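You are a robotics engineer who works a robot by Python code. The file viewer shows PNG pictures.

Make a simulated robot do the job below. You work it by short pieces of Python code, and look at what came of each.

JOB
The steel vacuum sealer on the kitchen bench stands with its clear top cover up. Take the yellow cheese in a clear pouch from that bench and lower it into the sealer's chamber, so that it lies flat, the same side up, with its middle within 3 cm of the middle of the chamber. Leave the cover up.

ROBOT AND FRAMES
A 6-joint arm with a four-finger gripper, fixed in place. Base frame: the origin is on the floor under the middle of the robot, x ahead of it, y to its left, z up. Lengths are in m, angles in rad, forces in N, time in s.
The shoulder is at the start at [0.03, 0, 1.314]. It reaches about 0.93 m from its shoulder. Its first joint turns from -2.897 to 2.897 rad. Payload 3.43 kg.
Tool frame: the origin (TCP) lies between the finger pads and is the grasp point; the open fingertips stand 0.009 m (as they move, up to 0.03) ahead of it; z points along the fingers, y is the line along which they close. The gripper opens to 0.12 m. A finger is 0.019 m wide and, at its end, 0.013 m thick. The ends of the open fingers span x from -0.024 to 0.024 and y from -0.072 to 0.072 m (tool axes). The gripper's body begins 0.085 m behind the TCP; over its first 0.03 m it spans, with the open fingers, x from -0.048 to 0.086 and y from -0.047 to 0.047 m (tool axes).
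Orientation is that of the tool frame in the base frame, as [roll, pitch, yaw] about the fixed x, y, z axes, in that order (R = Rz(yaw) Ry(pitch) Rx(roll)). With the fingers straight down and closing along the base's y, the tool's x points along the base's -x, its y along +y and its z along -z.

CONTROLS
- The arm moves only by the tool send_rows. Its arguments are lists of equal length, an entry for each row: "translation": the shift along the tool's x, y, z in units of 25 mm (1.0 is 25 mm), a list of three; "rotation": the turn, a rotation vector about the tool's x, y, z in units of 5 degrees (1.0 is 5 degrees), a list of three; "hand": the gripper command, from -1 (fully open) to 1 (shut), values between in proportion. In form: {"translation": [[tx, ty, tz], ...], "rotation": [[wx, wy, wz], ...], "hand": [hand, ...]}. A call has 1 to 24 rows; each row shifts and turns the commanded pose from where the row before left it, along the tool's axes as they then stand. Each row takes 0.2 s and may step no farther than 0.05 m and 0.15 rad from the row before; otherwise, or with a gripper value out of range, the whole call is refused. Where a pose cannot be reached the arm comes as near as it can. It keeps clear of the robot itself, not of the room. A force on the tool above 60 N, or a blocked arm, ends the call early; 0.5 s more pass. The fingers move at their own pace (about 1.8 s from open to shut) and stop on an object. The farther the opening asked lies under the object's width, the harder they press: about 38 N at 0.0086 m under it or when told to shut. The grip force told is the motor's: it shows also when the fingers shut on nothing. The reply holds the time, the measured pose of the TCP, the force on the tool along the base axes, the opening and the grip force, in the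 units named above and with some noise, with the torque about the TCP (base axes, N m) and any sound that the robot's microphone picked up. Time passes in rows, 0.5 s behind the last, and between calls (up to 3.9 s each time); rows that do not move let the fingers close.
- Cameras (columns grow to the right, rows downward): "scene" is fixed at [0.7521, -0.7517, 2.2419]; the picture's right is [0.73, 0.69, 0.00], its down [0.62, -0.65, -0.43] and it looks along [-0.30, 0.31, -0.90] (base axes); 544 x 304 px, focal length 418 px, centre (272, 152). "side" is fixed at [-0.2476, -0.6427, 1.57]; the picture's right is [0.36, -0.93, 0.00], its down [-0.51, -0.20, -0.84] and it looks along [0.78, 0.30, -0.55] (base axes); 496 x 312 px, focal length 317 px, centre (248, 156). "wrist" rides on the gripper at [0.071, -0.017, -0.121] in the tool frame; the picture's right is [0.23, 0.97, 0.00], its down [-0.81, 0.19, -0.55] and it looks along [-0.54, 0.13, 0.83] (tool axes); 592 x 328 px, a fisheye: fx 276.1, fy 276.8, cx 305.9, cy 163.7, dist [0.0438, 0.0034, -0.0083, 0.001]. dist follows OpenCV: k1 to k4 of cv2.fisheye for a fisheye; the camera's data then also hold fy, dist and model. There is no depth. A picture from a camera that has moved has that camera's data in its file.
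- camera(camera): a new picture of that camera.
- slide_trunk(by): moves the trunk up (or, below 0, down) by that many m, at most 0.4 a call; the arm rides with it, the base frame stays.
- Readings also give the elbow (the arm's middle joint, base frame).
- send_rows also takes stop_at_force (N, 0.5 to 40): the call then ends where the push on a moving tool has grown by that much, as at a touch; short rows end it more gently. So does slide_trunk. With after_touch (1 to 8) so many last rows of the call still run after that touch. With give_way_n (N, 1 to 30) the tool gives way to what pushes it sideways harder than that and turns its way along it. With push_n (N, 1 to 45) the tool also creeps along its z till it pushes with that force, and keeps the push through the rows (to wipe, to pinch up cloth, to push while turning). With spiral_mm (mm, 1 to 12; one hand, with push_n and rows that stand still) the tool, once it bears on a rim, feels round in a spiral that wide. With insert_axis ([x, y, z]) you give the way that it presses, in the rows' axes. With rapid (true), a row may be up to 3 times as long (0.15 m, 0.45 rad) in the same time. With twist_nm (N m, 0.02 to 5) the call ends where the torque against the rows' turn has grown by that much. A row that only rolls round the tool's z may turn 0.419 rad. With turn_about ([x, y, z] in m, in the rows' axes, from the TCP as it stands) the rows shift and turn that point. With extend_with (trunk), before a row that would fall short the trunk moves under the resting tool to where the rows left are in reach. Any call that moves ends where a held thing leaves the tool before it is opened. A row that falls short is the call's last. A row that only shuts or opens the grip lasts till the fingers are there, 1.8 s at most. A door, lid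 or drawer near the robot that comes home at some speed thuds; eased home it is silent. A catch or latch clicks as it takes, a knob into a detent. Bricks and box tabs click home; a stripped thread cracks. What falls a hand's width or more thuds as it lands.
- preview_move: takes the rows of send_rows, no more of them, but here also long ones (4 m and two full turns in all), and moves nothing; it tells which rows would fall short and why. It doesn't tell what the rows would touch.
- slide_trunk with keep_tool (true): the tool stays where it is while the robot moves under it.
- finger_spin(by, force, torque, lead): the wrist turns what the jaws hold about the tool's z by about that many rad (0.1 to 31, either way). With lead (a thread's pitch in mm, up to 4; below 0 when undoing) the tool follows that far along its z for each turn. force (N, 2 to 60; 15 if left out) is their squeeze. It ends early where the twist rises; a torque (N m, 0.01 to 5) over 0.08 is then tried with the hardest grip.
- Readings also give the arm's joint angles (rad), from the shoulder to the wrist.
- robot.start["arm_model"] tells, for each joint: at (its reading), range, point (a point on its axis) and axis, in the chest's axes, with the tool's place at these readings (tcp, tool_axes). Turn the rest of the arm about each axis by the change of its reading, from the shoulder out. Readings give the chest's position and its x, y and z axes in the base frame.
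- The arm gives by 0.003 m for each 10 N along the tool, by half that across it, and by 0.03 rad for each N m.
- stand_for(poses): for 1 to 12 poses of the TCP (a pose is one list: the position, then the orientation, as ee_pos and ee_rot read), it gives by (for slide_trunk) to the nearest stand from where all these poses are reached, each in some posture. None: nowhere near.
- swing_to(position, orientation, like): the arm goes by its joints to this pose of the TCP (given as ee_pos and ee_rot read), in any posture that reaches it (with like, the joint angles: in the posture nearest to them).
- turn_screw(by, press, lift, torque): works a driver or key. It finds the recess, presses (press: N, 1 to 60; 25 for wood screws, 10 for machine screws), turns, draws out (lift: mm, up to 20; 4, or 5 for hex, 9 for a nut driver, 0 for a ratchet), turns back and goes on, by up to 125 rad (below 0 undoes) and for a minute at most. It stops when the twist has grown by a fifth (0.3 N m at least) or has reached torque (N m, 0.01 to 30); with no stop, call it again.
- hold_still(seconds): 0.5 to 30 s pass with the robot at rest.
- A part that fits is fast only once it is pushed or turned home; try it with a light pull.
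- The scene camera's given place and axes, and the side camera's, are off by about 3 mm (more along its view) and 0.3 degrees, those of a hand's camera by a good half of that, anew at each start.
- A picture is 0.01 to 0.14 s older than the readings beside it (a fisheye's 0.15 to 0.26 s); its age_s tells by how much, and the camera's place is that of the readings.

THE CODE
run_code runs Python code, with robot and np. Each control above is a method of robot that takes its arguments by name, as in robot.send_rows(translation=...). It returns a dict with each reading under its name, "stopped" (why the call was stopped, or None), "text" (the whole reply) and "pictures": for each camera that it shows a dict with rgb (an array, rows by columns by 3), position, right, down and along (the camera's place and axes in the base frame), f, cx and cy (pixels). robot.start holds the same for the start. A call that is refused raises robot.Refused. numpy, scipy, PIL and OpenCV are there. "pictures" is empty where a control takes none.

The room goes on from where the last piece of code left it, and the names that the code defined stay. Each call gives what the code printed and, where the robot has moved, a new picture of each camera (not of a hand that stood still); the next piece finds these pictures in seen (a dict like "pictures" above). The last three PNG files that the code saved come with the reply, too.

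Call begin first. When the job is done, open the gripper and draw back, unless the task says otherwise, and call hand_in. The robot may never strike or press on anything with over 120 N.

Request:
begin()

```text
The code runs in /workdir/runs/start0.
clock: 0.0
ee_pos: [0.3777, -0.386, 1.3618]
ee_rot: [3.141, 0.0, 3.141]
ft_force: [-0.1, 0.1, -0.2]
moment: [0.03, -0.02, 0.03]
finger_gap: 0.1192
gripper_force: 0.1
joint angles: [0.838, 0.461, 0.0, 1.234, 0.0, 1.447, -0.838]
elbow: [0.157, -0.1406, 1.6126]
trunk travel left (down, up): [-0.225, 0.215]
chest position: [-0.0007, -0.0001, 1.3131]
chest axes: [[1.0, 0.0004, 0.0], [-0.0004, 1.0, 0.0], [0.0, 0.0, 1.0]]
at 0 s; pictures: scene, wrist, side
```

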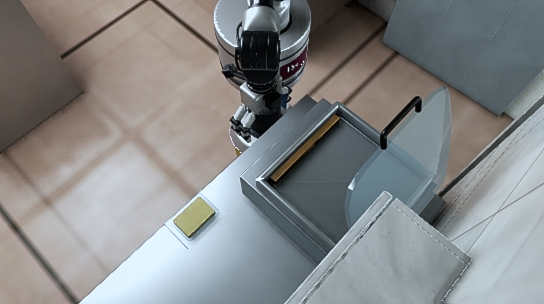

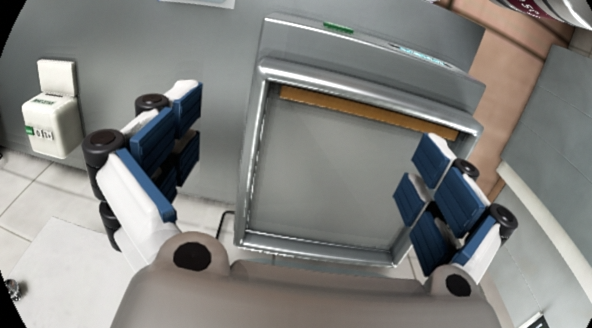

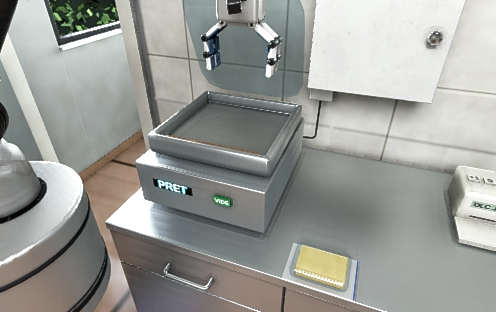

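```python
import numpy as np, cv2
from PIL import Image
print(robot.start.keys())
for k,v in robot.start['pictures'].items():
    print(k,{a:(b if a!='rgb' else b.shape) for a,b in v.items()})
print(robot.start['arm_model'])
def save(name,p,s=3,box=None):
    im=Image.fromarray(p['rgb'].astype(np.uint8))
    if box: im=im.crop(box)
    im=im.resize((int(im.width*s),int(im.height*s)),Image.LANCZOS)
    im.save(name)
P0=robot.start['pictures']
for k in P0: save(k+'.png',P0[k],3)
```

```text
dict_keys(['stopped', 'text', 'clock', 'ee_pos', 'ee_rot', 'ft_force', 'moment', 'finger_gap', 'gripper_force', 'joint angles', 'elbow', 'trunk travel left (down, up)', 'chest position', 'chest axes', 'pictures', 'arm_model'])
scene {'position': array([ 0.7521, -0.7517,  2.2419]), 'right': array([0.7253, 0.6884, 0.    ]), 'down': array([ 0.6207, -0.654 , -0.4325]), 'along': array([-0.2977,  0.3137, -0.9016]), 'f': 417.6, 'cx': 272.0, 'cy': 152.0, 'age_s': 0.072, 'rgb': (304, 544, 3)}
wrist {'position': array([ 0.3046, -0.4027,  1.4827]), 'right': array([-2.31e-01,  9.73e-01,  4.00e-04]), 'down': array([0.8106, 0.1922, 0.5532]), 'along': array([ 0.5382,  0.1282, -0.833 ]), 'f': 276.1, 'cx': 305.9, 'cy': 163.7, 'fy': 276.8, 'dist': array([ 0.0438,  0.0034, -0.0083,  0.001 ]), 'model': 'fisheye', 'age_s': 0.203, 'rgb': (328, 592, 3)}
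side {'position': array([-0.2476, -0.6427,  1.57  ]), 'right': array([ 0.3572, -0.934 ,  0.    ]), 'down': array([-0.5107, -0.1953, -0.8373]), 'along': array([ 0.782 ,  0.2991, -0.5468]), 'f': 316.9, 'cx': 248.0, 'cy': 156.0, 'age_s': 0.101, 'rgb': (312, 496, 3)}
{'at': [0.83793, 0.46077, 0.0, 1.23447, 0.0, 1.44635, -0.83828], 'range': [[-2.86234, 2.86234], [-1.46608, 2.05949], [0.0, 0.0], [0.03491, 2.56563], [-2.86234, 2.86234], [-2.00713, 2.00713], [-3.00197, 3.00197]], 'point': [[0.03, 0.0, -0.1637], [0.03, 0.0, 0.0], [0.0616, -0.0351, 0.095], [0.1574, -0.1415, 0.3003], [0.2298, -0.222, 0.324], [0.3771, -0.3857, 0.2965], [0.3771, -0.3857, 0.2265]], 'axis': [[0.0, 0.0, -1.0], [0.7433, 0.669, 0.0], [0.0, 0.0, 0.0], [0.7433, 0.669, 0.0], [0.6638, -0.7375, -0.1241], [0.7433, 0.669, -0.0001], [0.0, -0.0001, -1.0]], 'slides': [False, False, False, False, False, False, False], 'tcp': [0.3771, -0.3857, 0.0485], 'tool_axes': [[-1.0, -0.0004, 0.0], [-0.0004, 1.0, -0.0001], [0.0, -0.0001, -1.0]]}
at 0 s; pictures: scene.png, wrist.png, side.png
```

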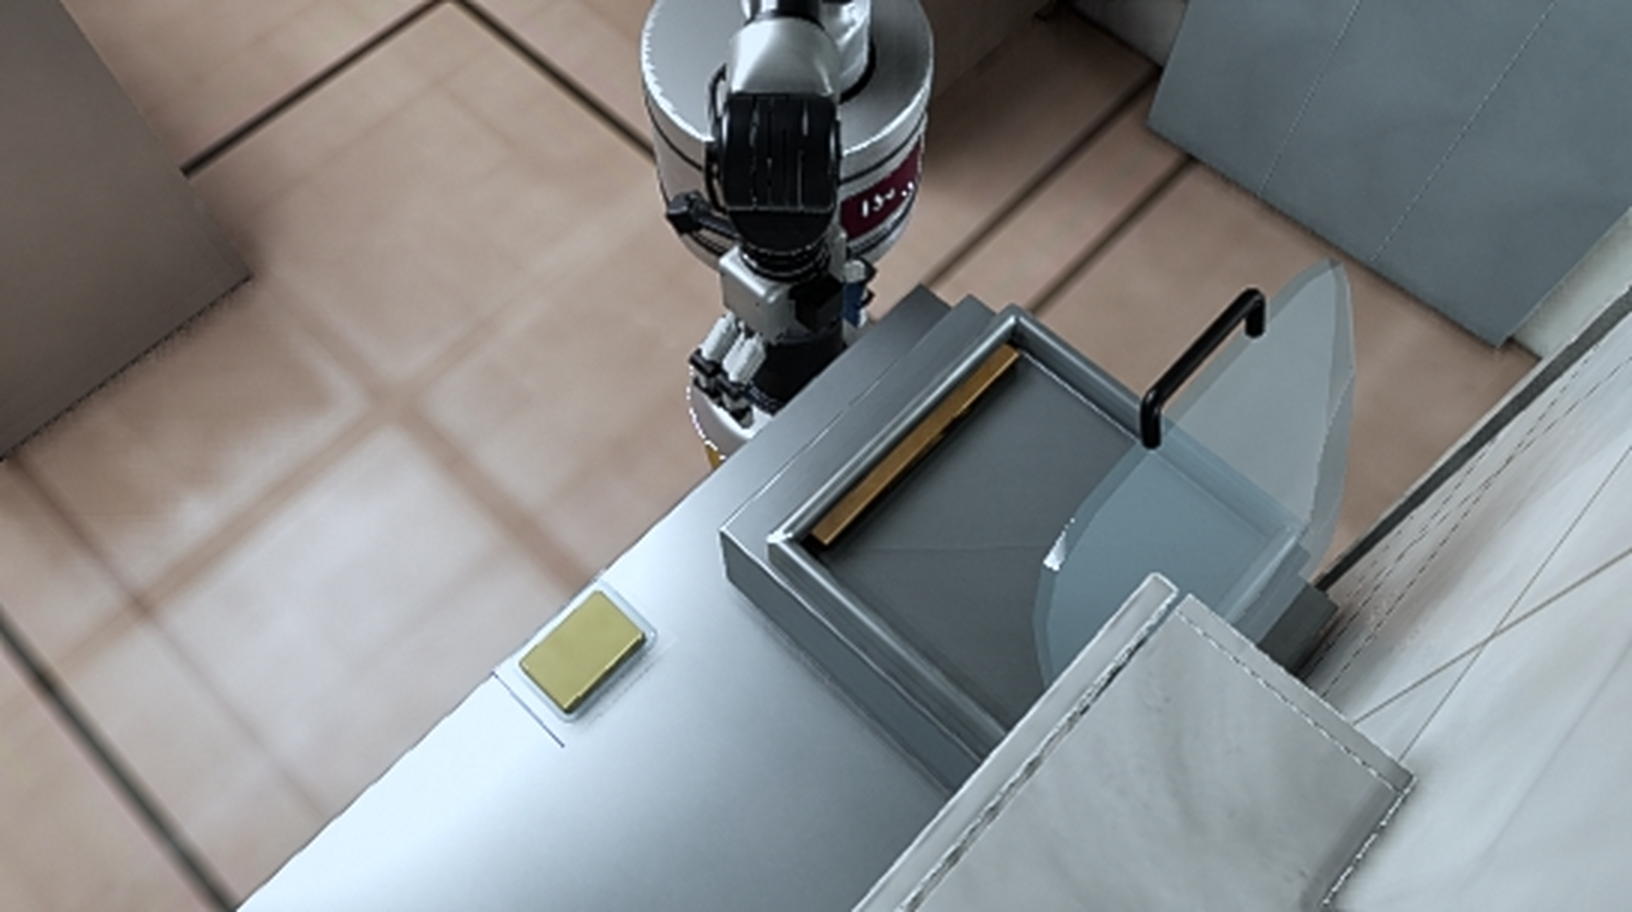

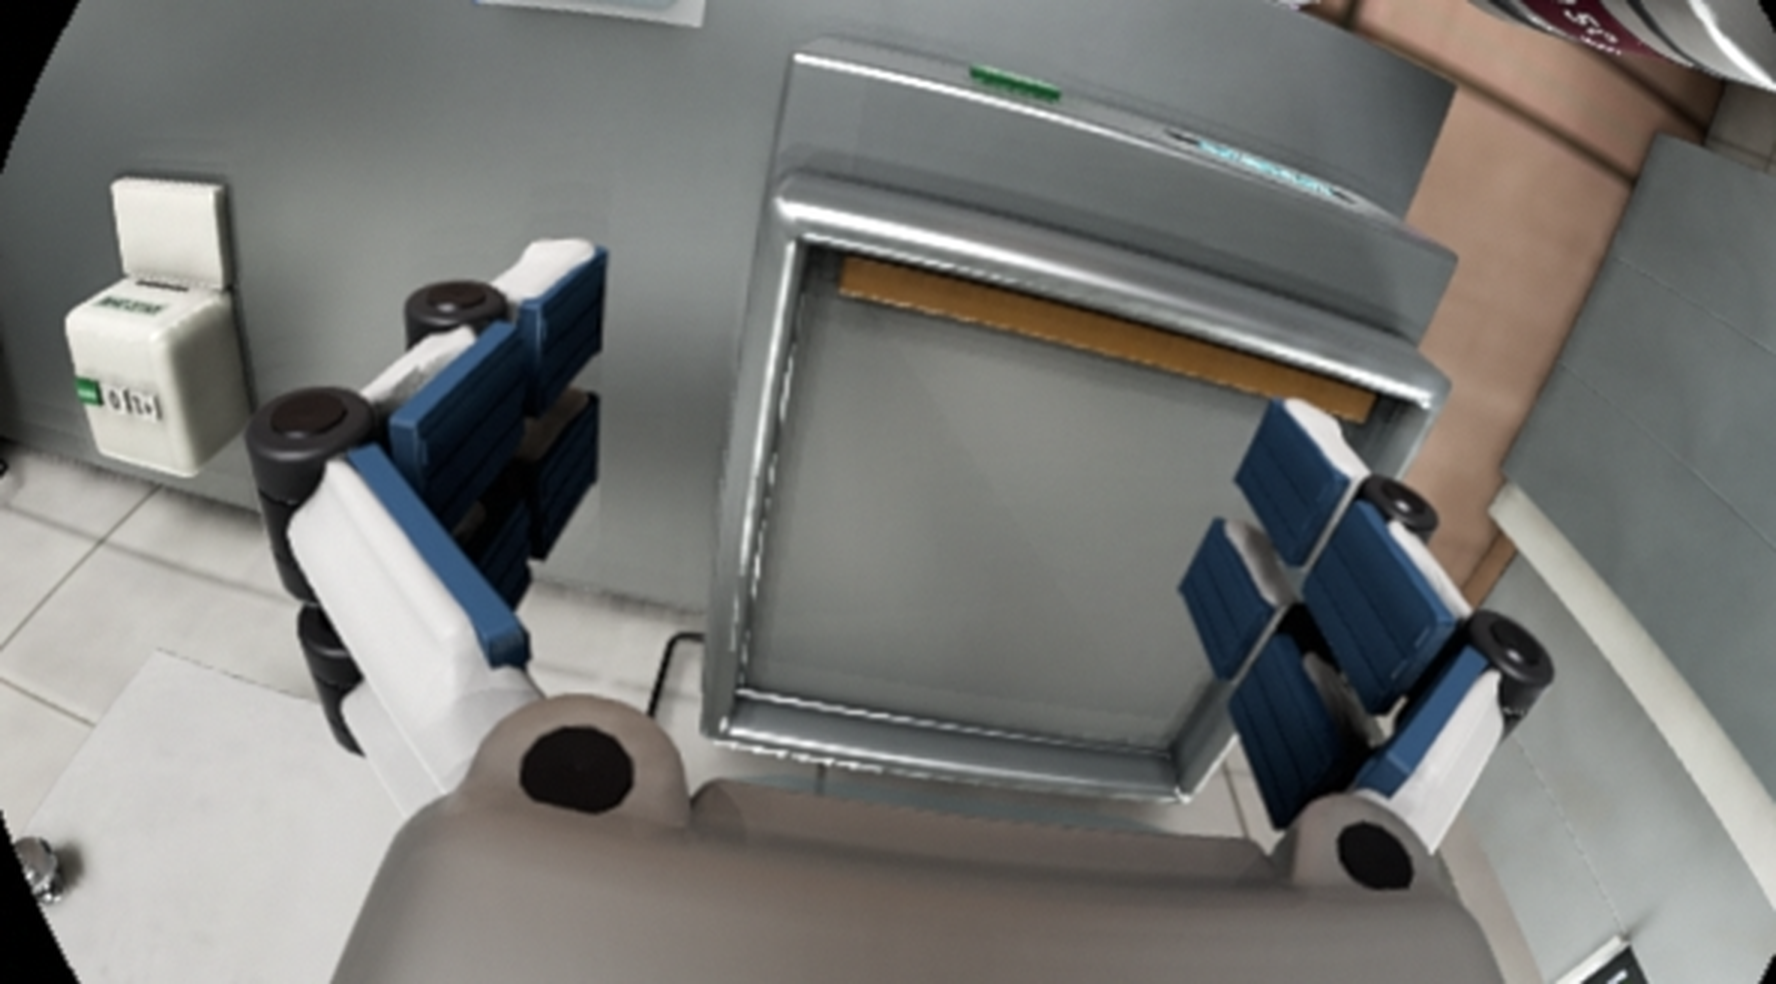

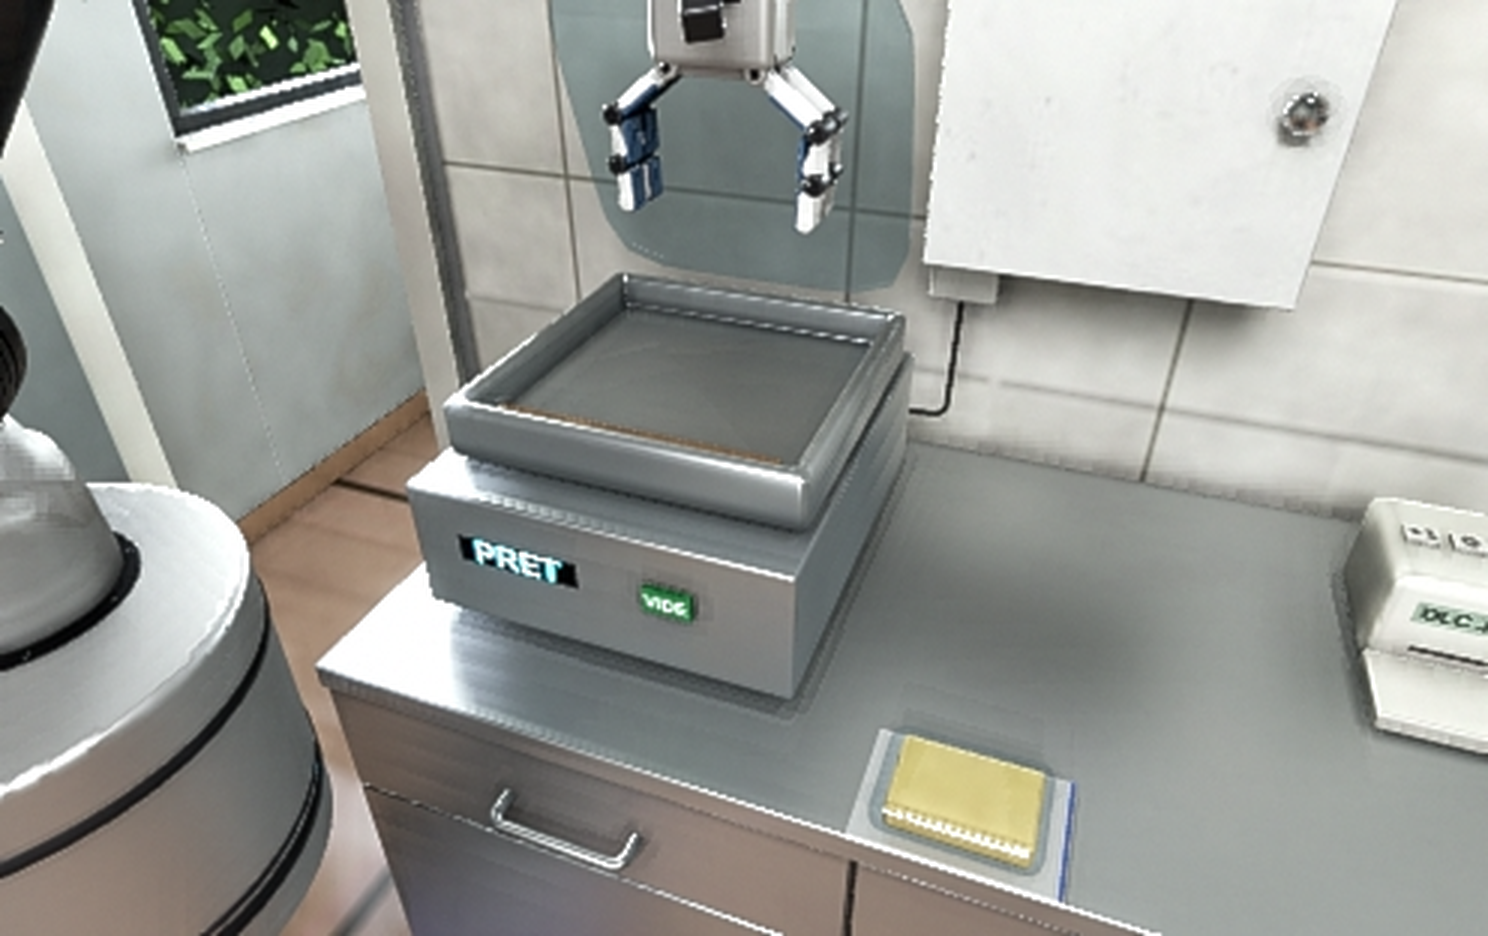

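```python
def grid(name,p,box,s=10,step=10):
    from PIL import ImageDraw
    im=Image.fromarray(p['rgb'].astype(np.uint8)).crop(box)
    im=im.resize((im.width*s,im.height*s),Image.BICUBIC)
    d=ImageDraw.Draw(im)
    for x in range((box[0]//step+1)*step,box[2],step):
        X=(x-box[0])*s
        d.line([(X,0),(X,12)],fill=(255,0,0)); d.text((X+2,12),str(x),fill=(255,0,0))
        for y in range((box[1]//step+1)*step,box[3],step):
            Y=(y-box[1])*s
            d.ellipse([X-1,Y-1,X+1,Y+1],fill=(255,0,0))
    for y in range((box[1]//step+1)*step,box[3],step):
        Y=(y-box[1])*s
        d.line([(0,Y),(12,Y)],fill=(255,0,0)); d.text((14,Y-5),str(y),fill=(255,0,0))
    im.save(name)
grid('a.png',P0['scene'],(150,180,240,260),12)
grid('b.png',P0['side'],(270,225,375,312),12)
```

```text
at 0 s; pictures: a.png, b.png
```

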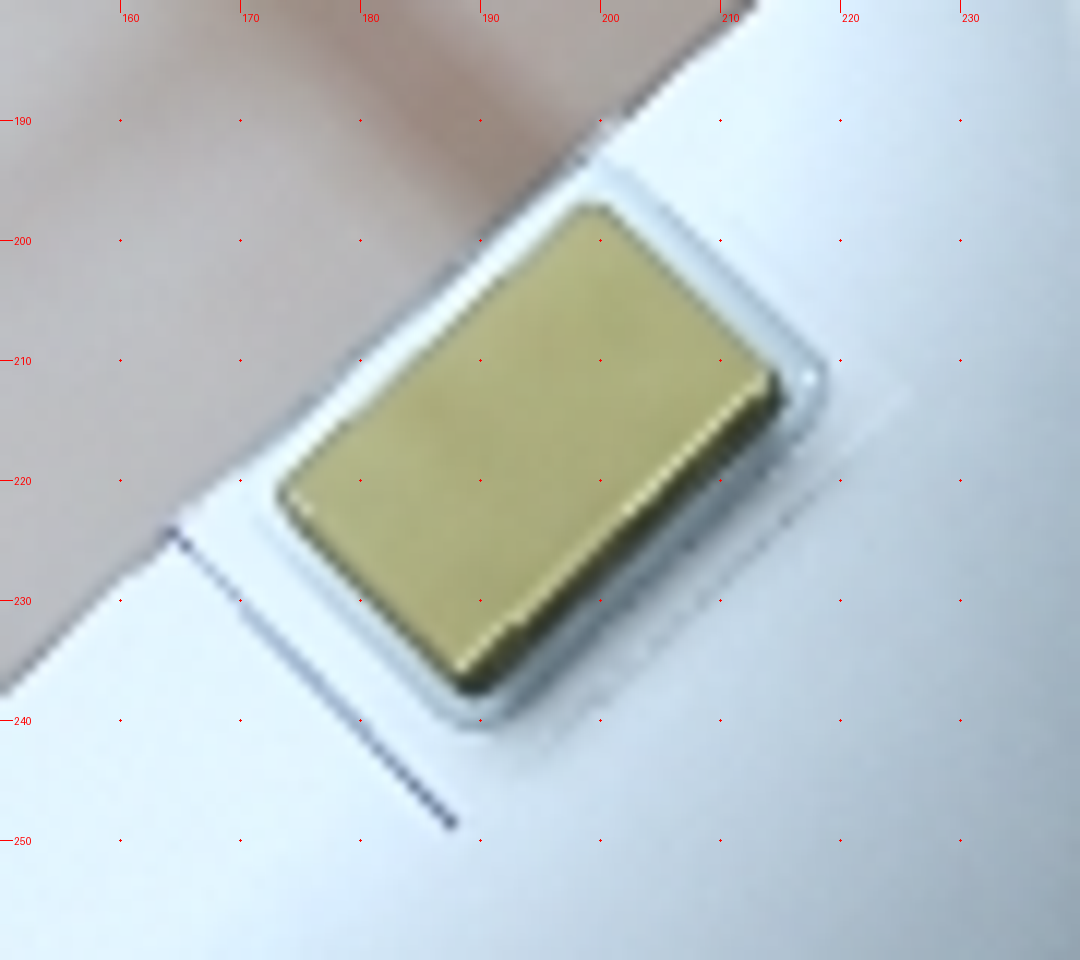

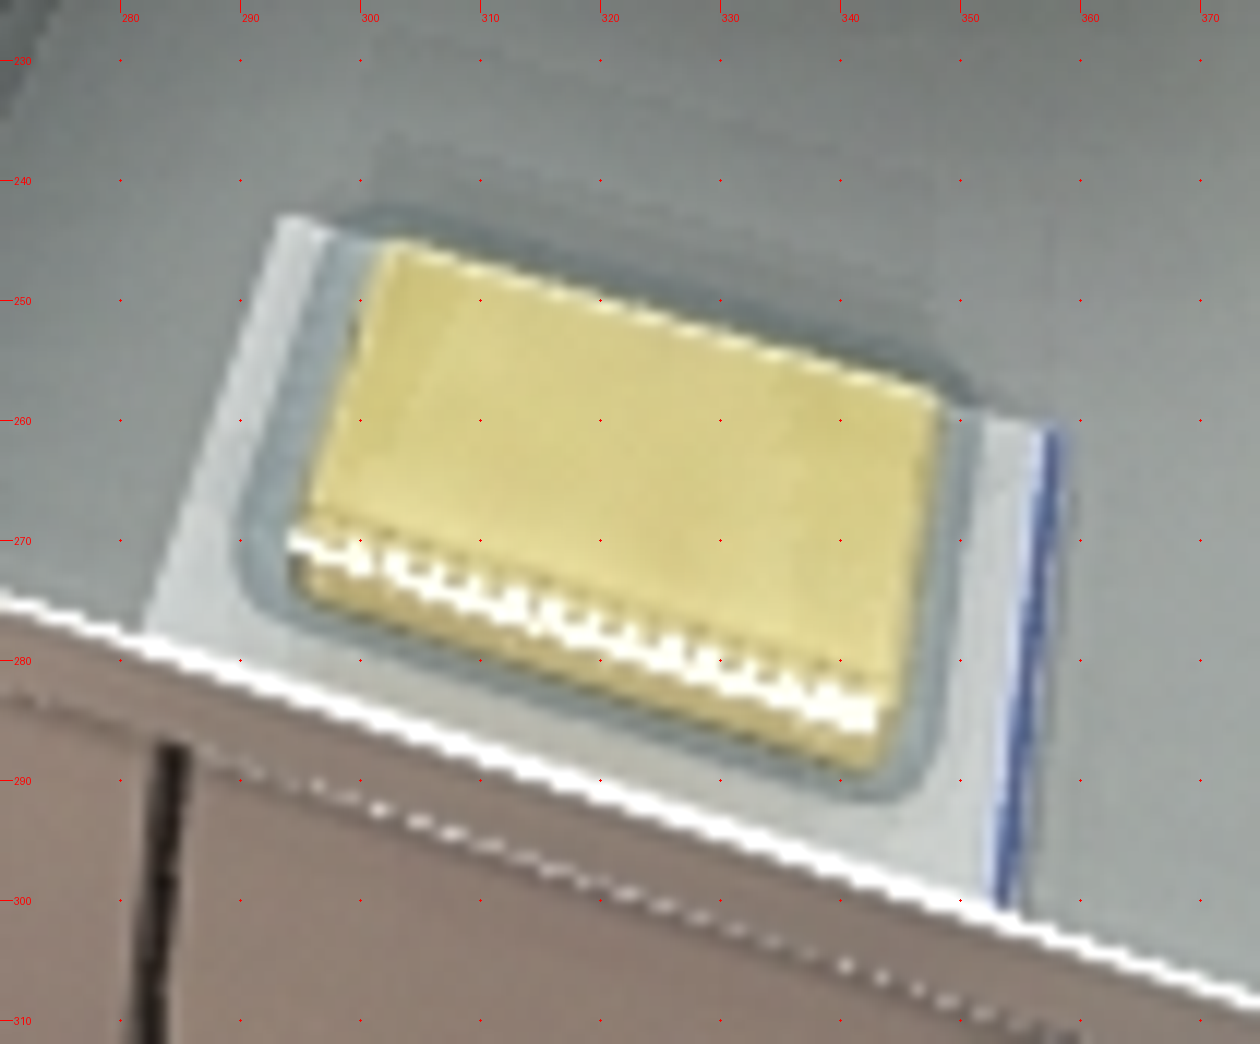

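```python
def ray(p,u,v):
    if p.get('model')=='fisheye':
        K=np.array([[p['f'],0,p['cx']],[0,p['fy'],p['cy']],[0,0,1]])
        xy=cv2.fisheye.undistortPoints(np.array([[[u,v]]],float),K,np.array(p['dist'],float))[0,0]
    else:
        xy=[(u-p['cx'])/p['f'],(v-p['cy'])/p['f']]
    d=p['along']+xy[0]*p['right']+xy[1]*p['down']
    return np.array(p['position']),d/np.linalg.norm(d)
def proj(p,X):
    d=np.array(X)-p['position']
    c=np.array([d@p['right'],d@p['down'],d@p['along']])
    if p.get('model')=='fisheye':
        r=np.hypot(c[0],c[1]); th=np.arctan2(r,c[2]); k=p['dist']
        td=th*(1+k[0]*th**2+k[1]*th**4+k[2]*th**6+k[3]*th**8)
        return np.array([p['cx']+p['f']*td*c[0]/r,p['cy']+p['fy']*td*c[1]/r])
    return np.array([p['cx']+p['f']*c[0]/c[2],p['cy']+p['f']*c[1]/c[2]])
def tri(*obs):
    A=np.zeros((3,3));b=np.zeros(3);R=[ray(*o) for o in obs]
    for o,d in R:
        M=np.eye(3)-np.outer(d,d);A+=M;b+=M@o
    X=np.linalg.solve(A,b)
    return X.round(4),[round(float(np.linalg.norm(np.cross(X-o,d))),4) for o,d in R]
def onz(p,u,v,z):
    o,d=ray(p,u,v);return (o+d*(z-o[2])/d[2]).round(4)
S,D,W=P0['scene'],P0['side'],P0['wrist']
for n,a,b in [('front-left',(199.3,196),(293.7,269.5)),('back-left',(214.8,211),(301.7,244.5)),('back-right',(188,236.5),(349,257.7)),('front-right',(172.5,221),(344,285)),('blue back',(188,249),(357.8,260.5)),('blue front',(164,224),(353.5,301))]:
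    print(n,tri((S,*a),(D,*b)))
grid('a.png',S,(230,85,455,275),6)
grid('b.png',D,(125,80,315,245),7)
grid('c.png',W,(220,0,500,280),5)
```

```text
front-left (array([ 0.2515, -0.5737,  0.9199]), [0.0035, 0.0035])
back-left (array([ 0.3292, -0.5748,  0.9262]), [0.0033, 0.0033])
back-right (array([ 0.3295, -0.6928,  0.9268]), [0.0018, 0.0018])
front-right (array([ 0.2523, -0.6921,  0.9193]), [0.003, 0.003])
blue back (array([ 0.3517, -0.7177,  0.9009]), [0.0028, 0.0028])
blue front (array([ 0.2326, -0.7179,  0.9004]), [0.0023, 0.0023])
at 0 s; pictures: a.png, b.png, c.png
```

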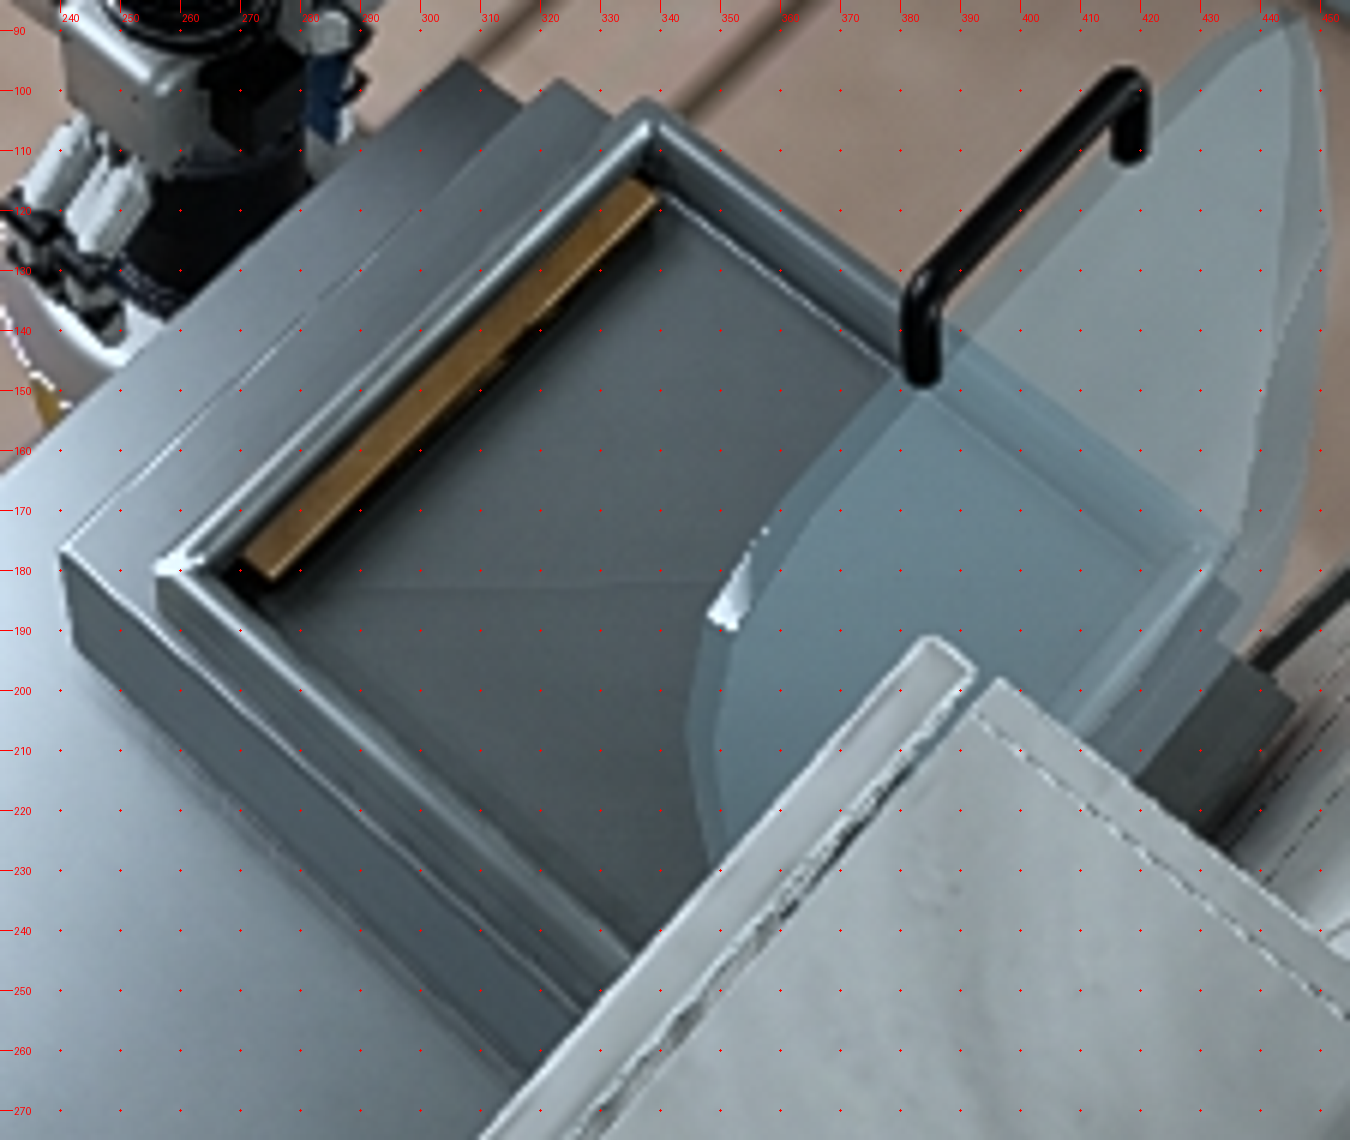

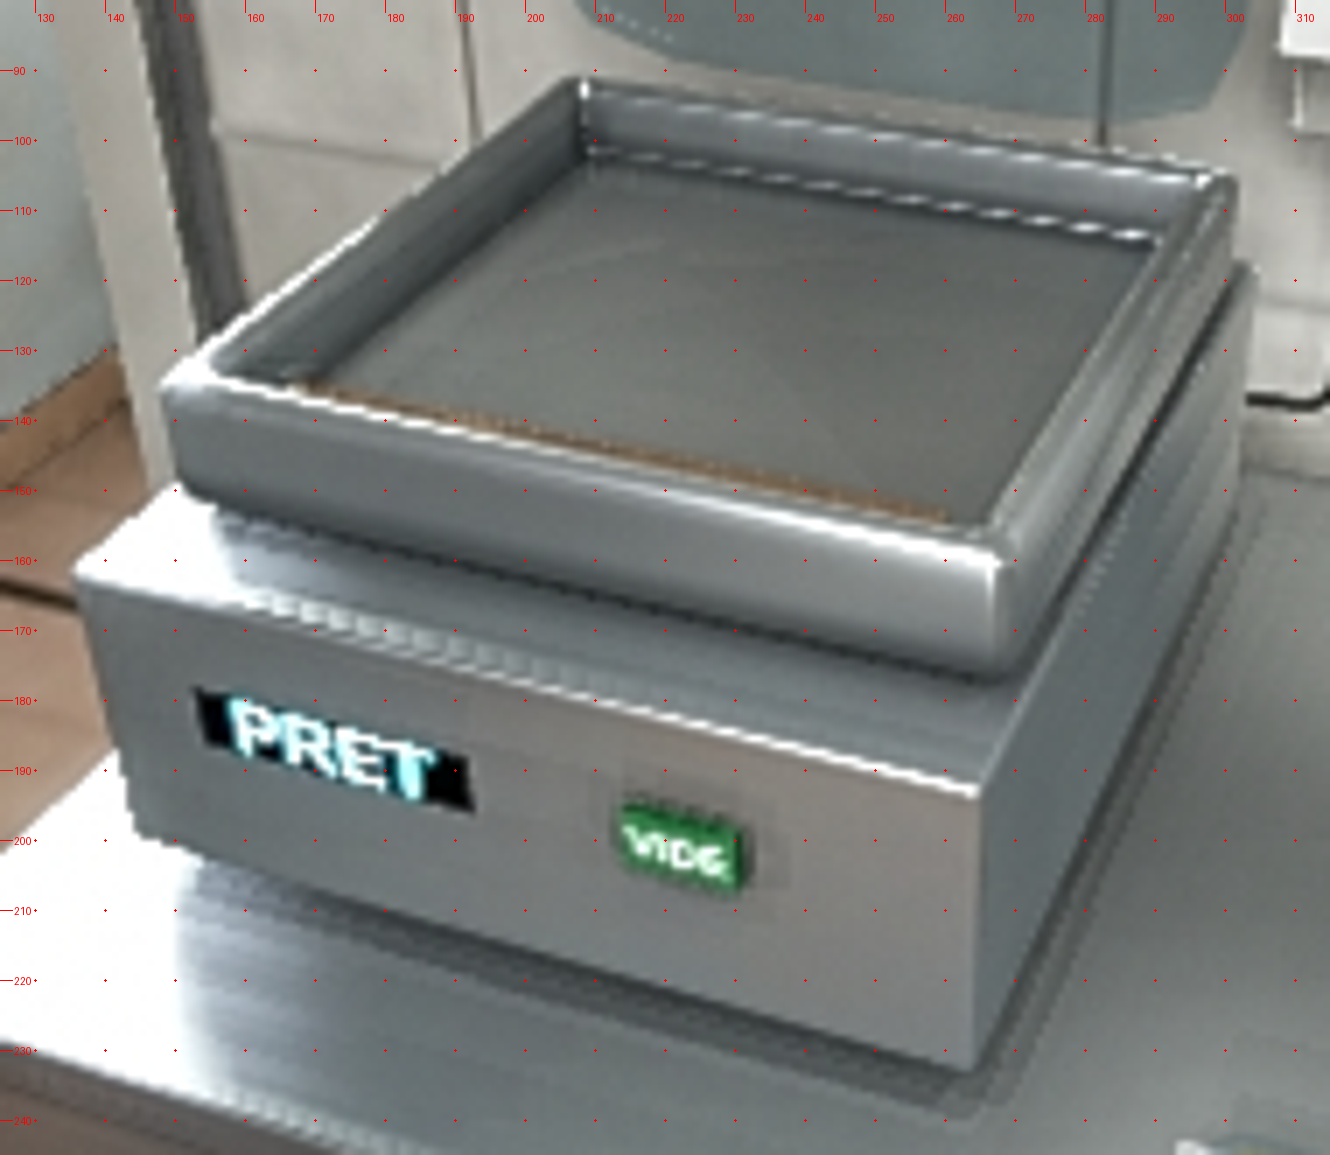

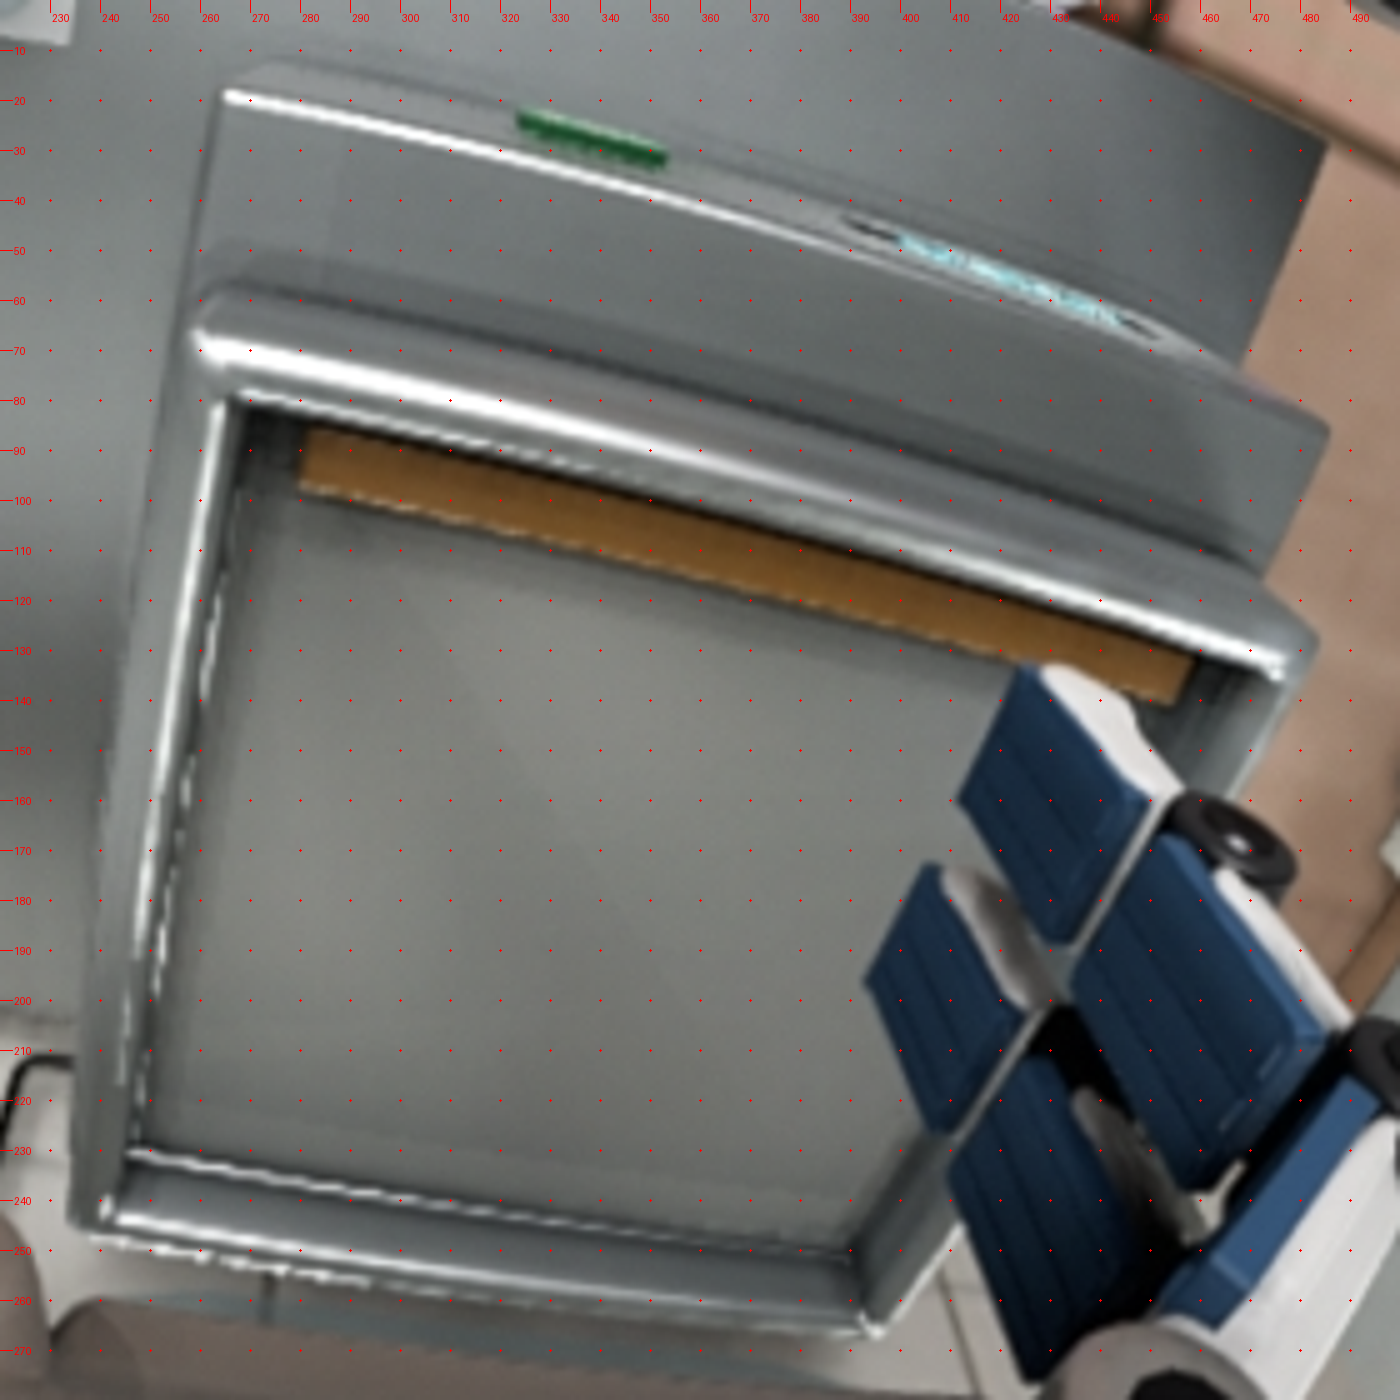

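```python
print('rim FR',tri((S,260,179),(D,267,158),(W,262,73)))
print('rim FL',tri((S,338,105),(D,152,133),(W,476,134)))
print('rim BL',tri((S,431,177),(D,207.5,91.5),(W,395,266)))
print('rim BR',tri((D,298.5,104.5),(W,239,245)))
print('body FR',tri((S,240,177),(D,265,193),(W,264.5,19)))
print('body FL',tri((S,323,98),(D,135.5,161),(W,486,86)))
print('floor BL',tri((S,422,180),(D,209,103),(W,389,250)))
print('bar R',tri((S,275,181.5),(D,261,153.5),(W,279.5,97.5)))
print('bar L',tri((S,339.5,118),(D,166,134.5),(W,454.5,141)))
for z in (1.5,1.55,1.6,1.65,1.7):
    print(z,onz(S,383,133,z),onz(S,417,98,z),'cab',onz(S,385,191,z+0.2))
print('cab corner',onz(D,308,87,1.1),onz(D,308,87,1.15))
```

```text
rim FR (array([ 0.414 , -0.4421,  1.1117]), [0.0036, 0.0015, 0.0038])
rim FL (array([ 0.4165, -0.0897,  1.1165]), [0.0065, 0.0031, 0.0041])
rim BL (array([ 0.7692, -0.0887,  1.1145]), [0.0095, 0.0004, 0.0091])
rim BR (array([ 0.7826, -0.4376,  1.1094]), [0.0022, 0.0022])
body FR (array([ 0.3469, -0.4612,  1.0506]), [0.0056, 0.002, 0.0052])
body FL (array([ 0.3444, -0.07  ,  1.0581]), [0.0059, 0.001, 0.005])
floor BL (array([ 0.7574, -0.0974,  1.0756]), [0.0054, 0.0019, 0.0068])
bar R (array([ 0.4482, -0.4133,  1.0991]), [0.0044, 0.0017, 0.0052])
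bar L (array([ 0.4459, -0.1142,  1.1013]), [0.007, 0.0016, 0.0058])
1.5 [ 0.6401 -0.3088  1.5   ] [ 0.6415 -0.1926  1.5   ] cab [ 0.7271 -0.4992  1.7   ]
1.55 [ 0.6476 -0.3387  1.55  ] [ 0.6489 -0.2303  1.55  ] cab [ 0.7294 -0.5225  1.75  ]
1.6 [ 0.6552 -0.3685  1.6   ] [ 0.6564 -0.268   1.6   ] cab [ 0.7317 -0.5458  1.8   ]
1.65 [ 0.6627 -0.3984  1.65  ] [ 0.6638 -0.3056  1.65  ] cab [ 0.734  -0.5691  1.85  ]
1.7 [ 0.6703 -0.4282  1.7   ] [ 0.6713 -0.3433  1.7   ] cab [ 0.7363 -0.5924  1.9   ]
cab corner [ 0.9914 -0.4302  1.1   ] [ 0.8596 -0.4528  1.15  ]
at 0 s; pictures: none, as the robot has not moved
```

```python
from scipy.spatial.transform import Rotation as Rot
def Rof(r): return Rot.from_euler('xyz',r)
R0=Rot.from_matrix(np.diag([-1,1,-1.]))
def ori(yaw,lean):
    # yaw about base z from R0 ; lean: fingers point toward -tool x (away from camera) for positive
    return Rot.from_euler('z',yaw,degrees=True)*R0*Rot.from_euler('y',-lean,degrees=True)
for y,l in [(90,-7),(-90,7),(0,7),(0,-7)]:
    print(y,l,ori(y,l).as_matrix().round(2).T.tolist())
for z in (1.42,1.45,1.48,1.51):
    print(z,onz(S,349,187,z),onz(S,446,87,z))
for y,l in [(90,0),(90,-5),(90,-8),(-90,5),(-90,8)]:
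    e=ori(y,l).as_euler('xyz').tolist()
    r=robot.stand_for(poses=[[0.29,-0.633,0.92]+e,[0.29,-0.633,1.05]+e])
    print(y,l,r['text'])
```

```text
90 -7 [[-0.0, -0.99, 0.12], [-1.0, 0.0, 0.0], [-0.0, -0.12, -0.99]]
-90 7 [[-0.0, 0.99, -0.12], [1.0, 0.0, 0.0], [0.0, -0.12, -0.99]]
0 7 [[-0.99, 0.0, -0.12], [0.0, 1.0, 0.0], [0.12, 0.0, -0.99]]
0 -7 [[-0.99, 0.0, 0.12], [0.0, 1.0, 0.0], [-0.12, 0.0, -0.99]]
1.42 [ 0.654  -0.4136  1.42  ] [ 0.6614 -0.0598  1.42  ]
1.45 [ 0.6576 -0.4259  1.45  ] [ 0.6647 -0.085   1.45  ]
1.48 [ 0.6612 -0.4383  1.48  ] [ 0.668  -0.1103  1.48  ]
1.51 [ 0.6647 -0.4506  1.51  ] [ 0.6713 -0.1356  1.51  ]
90 0 by: None
90 -5 by: None
90 -8 by: None
-90 5 by: None
-90 8 by: None
at 0 s; pictures: scene, wrist, side
```

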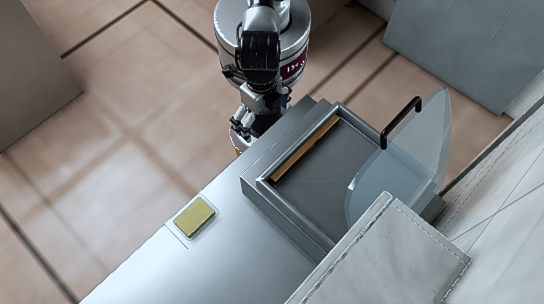

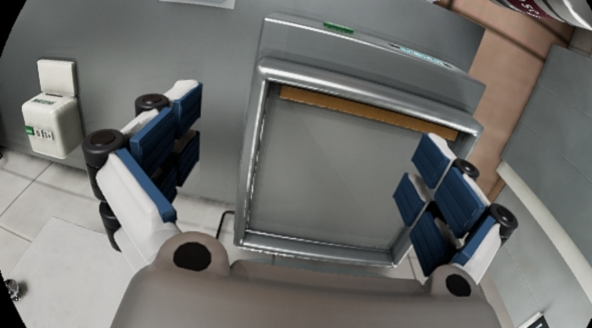

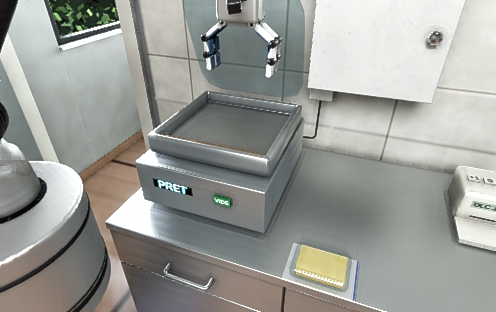

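```python
for y,s in [(90,-1),(-90,1)]:
  for l in (8,10,12,15,20,25,30):
    e=ori(y,s*l).as_euler('xyz').tolist()
    print(y,s*l,[robot.stand_for(poses=[[0.29,-0.633,z]+e])['text'] for z in (0.92,1.0,1.1)])
```

```text
90 -8 ['by: None', 'by: None', 'by: None']
90 -10 ['by: -0.1', 'by: 0.0', 'by: 0.0']
90 -12 ['by: -0.1', 'by: 0.0', 'by: 0.0']
90 -15 ['by: -0.1', 'by: 0.0', 'by: 0.0']
90 -20 ['by: -0.1', 'by: 0.0', 'by: 0.0']
90 -25 ['by: -0.1', 'by: -0.1', 'by: 0.0']
90 -30 ['by: -0.1', 'by: -0.1', 'by: 0.0']
-90 8 ['by: None', 'by: None', 'by: None']
-90 10 ['by: -0.1', 'by: 0.0', 'by: 0.0']
-90 12 ['by: -0.1', 'by: 0.0', 'by: 0.0']
-90 15 ['by: -0.1', 'by: 0.0', 'by: 0.0']
-90 20 ['by: -0.1', 'by: 0.0', 'by: 0.0']
-90 25 ['by: -0.1', 'by: -0.1', 'by: 0.0']
-90 30 ['by: -0.1', 'by: -0.1', 'by: 0.0']
at 0 s; pictures: scene, wrist, side
```

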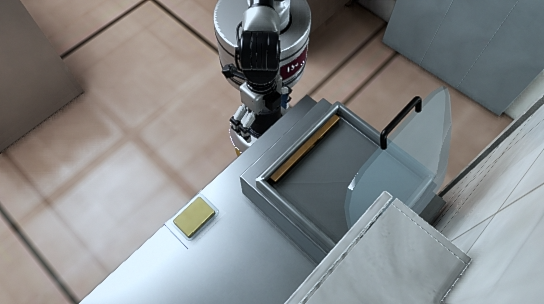

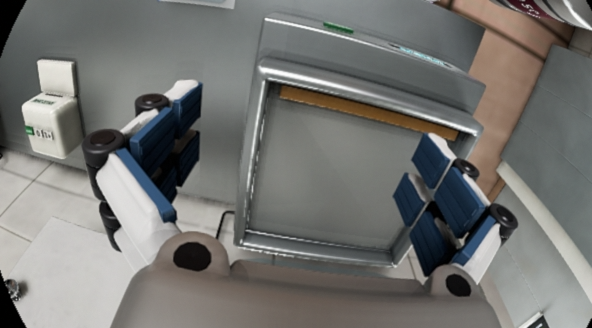

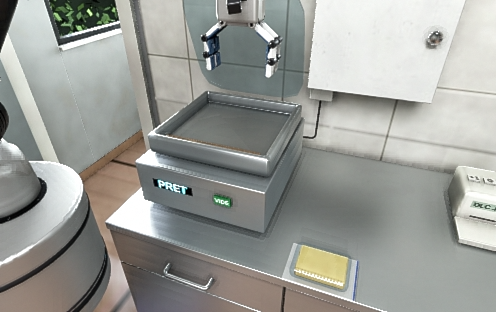

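```python
last=robot.start
HAND=-1.0
def pose(r=None):
    r=r or last
    return np.array(r['ee_pos'],float),Rof(r['ee_rot'])
def rows_to(p0,Ra,p1,Rb,step=0.025,rstep=0.08,n=None,ease=False):
    p1=np.array(p1,float)
    rv=(Ra.inv()*Rb).as_rotvec()
    if n is None: n=max(1,int(np.ceil(max(np.linalg.norm(p1-p0)/step,np.linalg.norm(rv)/rstep))))
    s=np.linspace(0,1,n+1)
    if ease: s=0.5*s+0.5*(0.5-0.5*np.cos(np.pi*s))
    T=[];Wv=[]
    for i in range(n):
        Ri=Ra*Rot.from_rotvec(rv*s[i])
        T.append((Ri.inv().apply((p1-p0)*(s[i+1]-s[i]))/0.025).tolist())
        Wv.append((rv*(s[i+1]-s[i])/np.radians(5)).tolist())
    return T,Wv
def show(r):
    print(r['stopped'],'| pos',np.round(r['ee_pos'],4),'rot',np.round(r['ee_rot'],3),'F',r['ft_force'],'M',r['moment'],'gap',r['finger_gap'],'gf',r['gripper_force'],'q',r['joint angles'],'trunk',r['trunk travel left (down, up)'])
def prev(p1,Rb,**k):
    T,Wv=rows_to(*pose(),p1,Rb,**k)
    print(len(T),robot.preview_move(translation=T,rotation=Wv,hand=[HAND]*len(T))['text'])
def go(p1,Rb,step=0.025,rstep=0.08,n=None,ease=False,**k):
    global last
    T,Wv=rows_to(*pose(),p1,Rb,step,rstep,n,ease)
    for i in range(0,len(T),24):
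        last=robot.send_rows(translation=T[i:i+24],rotation=Wv[i:i+24],hand=[HAND]*len(T[i:i+24]),**k)
        show(last)
        if last['stopped']: print(last['text']);break
    return last
RG=ori(-90,10)
prev([0.29,-0.60,1.22],RG)
prev([0.29,-0.60,1.15],RG)
```

```text
20 every row is in reach
20 every row is in reach
at 0 s; pictures: scene, wrist, side
```

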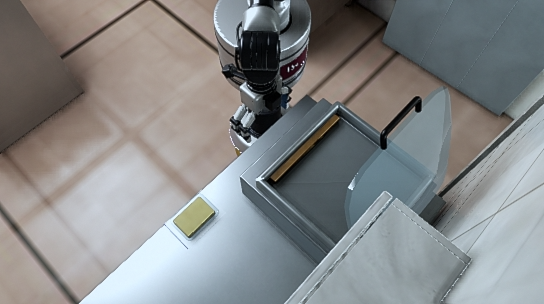

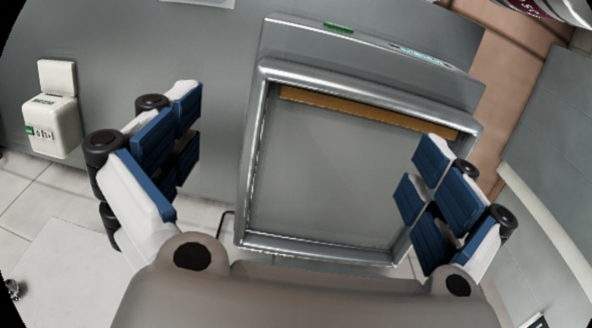

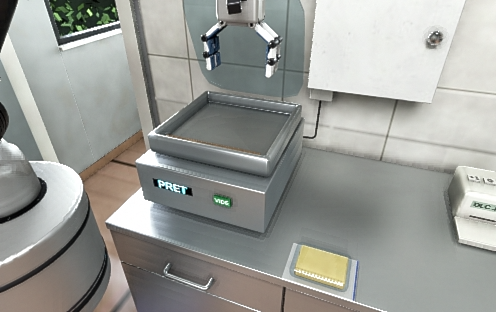

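```python
go([0.29,-0.60,1.20],RG,ease=True,n=24)
print(last['text'])
```

```text
None | pos [ 0.2877 -0.5999  1.2011] rot [3.137 0.177 1.567] F [0.3, -0.6, 0.1] M [0.01, 0.01, -0.01] gap 0.1192 gf 0.1 q [1.136, 0.862, 0.0, 1.037, -0.08, 1.082, 0.469] trunk [-0.225, 0.215]
clock: 5.3
ee_pos: [0.2877, -0.5999, 1.2011]
ee_rot: [3.137, 0.177, 1.567]
ft_force: [0.3, -0.6, 0.1]
moment: [0.01, 0.01, -0.01]
finger_gap: 0.1192
gripper_force: 0.1
joint angles: [1.136, 0.862, 0.0, 1.037, -0.08, 1.082, 0.469]
elbow: [0.1529, -0.2641, 1.5174]
joints allow a turn about the tool's z of: [2.443, -3.491]
trunk travel left (down, up): [-0.225, 0.215]
chest position: [-0.0007, -0.0, 1.3132]
chest axes: [[1.0, 0.0, 0.0], [0.0, 1.0, -0.0001], [0.0, 0.0001, 1.0]]
at 5 s; pictures: scene, wrist, side
```

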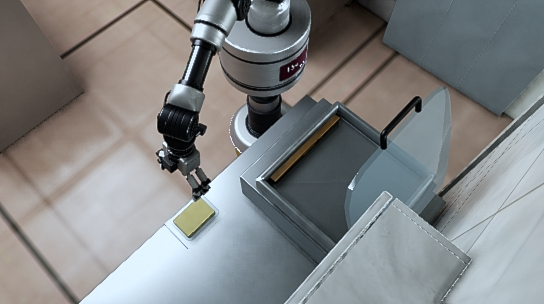

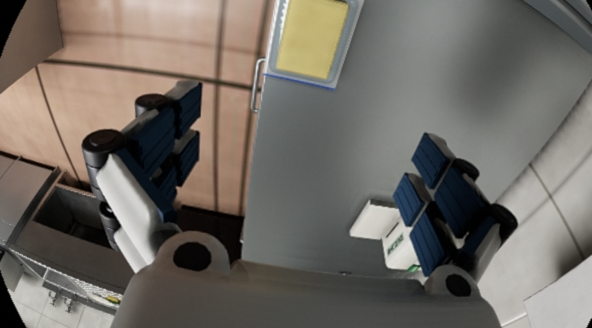

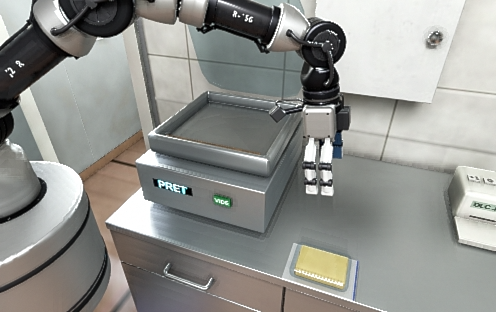

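```python
from PIL import ImageDraw
def overlay(name,p,polys,s=3,box=None):
    im=Image.fromarray(p['rgb'].astype(np.uint8))
    box=box or (0,0,im.width,im.height)
    im=im.crop(box); im=im.resize((im.width*s,im.height*s),Image.BICUBIC)
    d=ImageDraw.Draw(im)
    for pts,c in polys:
        pts=[np.array(x,float) for x in pts]
        dense=[a+(b-a)*t for a,b in zip(pts,pts[1:]+pts[:1]) for t in np.linspace(0,1,8)]
        uv=[tuple((proj(p,X)-box[:2])*s) for X in dense]
        d.line(uv,fill=c,width=1)
    im.save(name)
circ=lambda r,z:[(r*np.cos(a),r*np.sin(a),z) for a in np.linspace(0,2*np.pi,36,endpoint=False)]
overlay('a.png',seen['scene'],[(circ(0.17,1.1),'red'),(circ(0.17,0.9),'lime'),([(0.232,0,0.9),(0.232,-1,0.9)],'blue')])
overlay('b.png',seen['side'],[(circ(0.17,1.1),'red'),(circ(0.17,0.9),'lime'),([(0.232,0,0.9),(0.232,-1,0.9)],'blue')])
save('c.png',seen['wrist'],3)
```

```text
at 5 s; pictures: a.png, b.png, c.png
```

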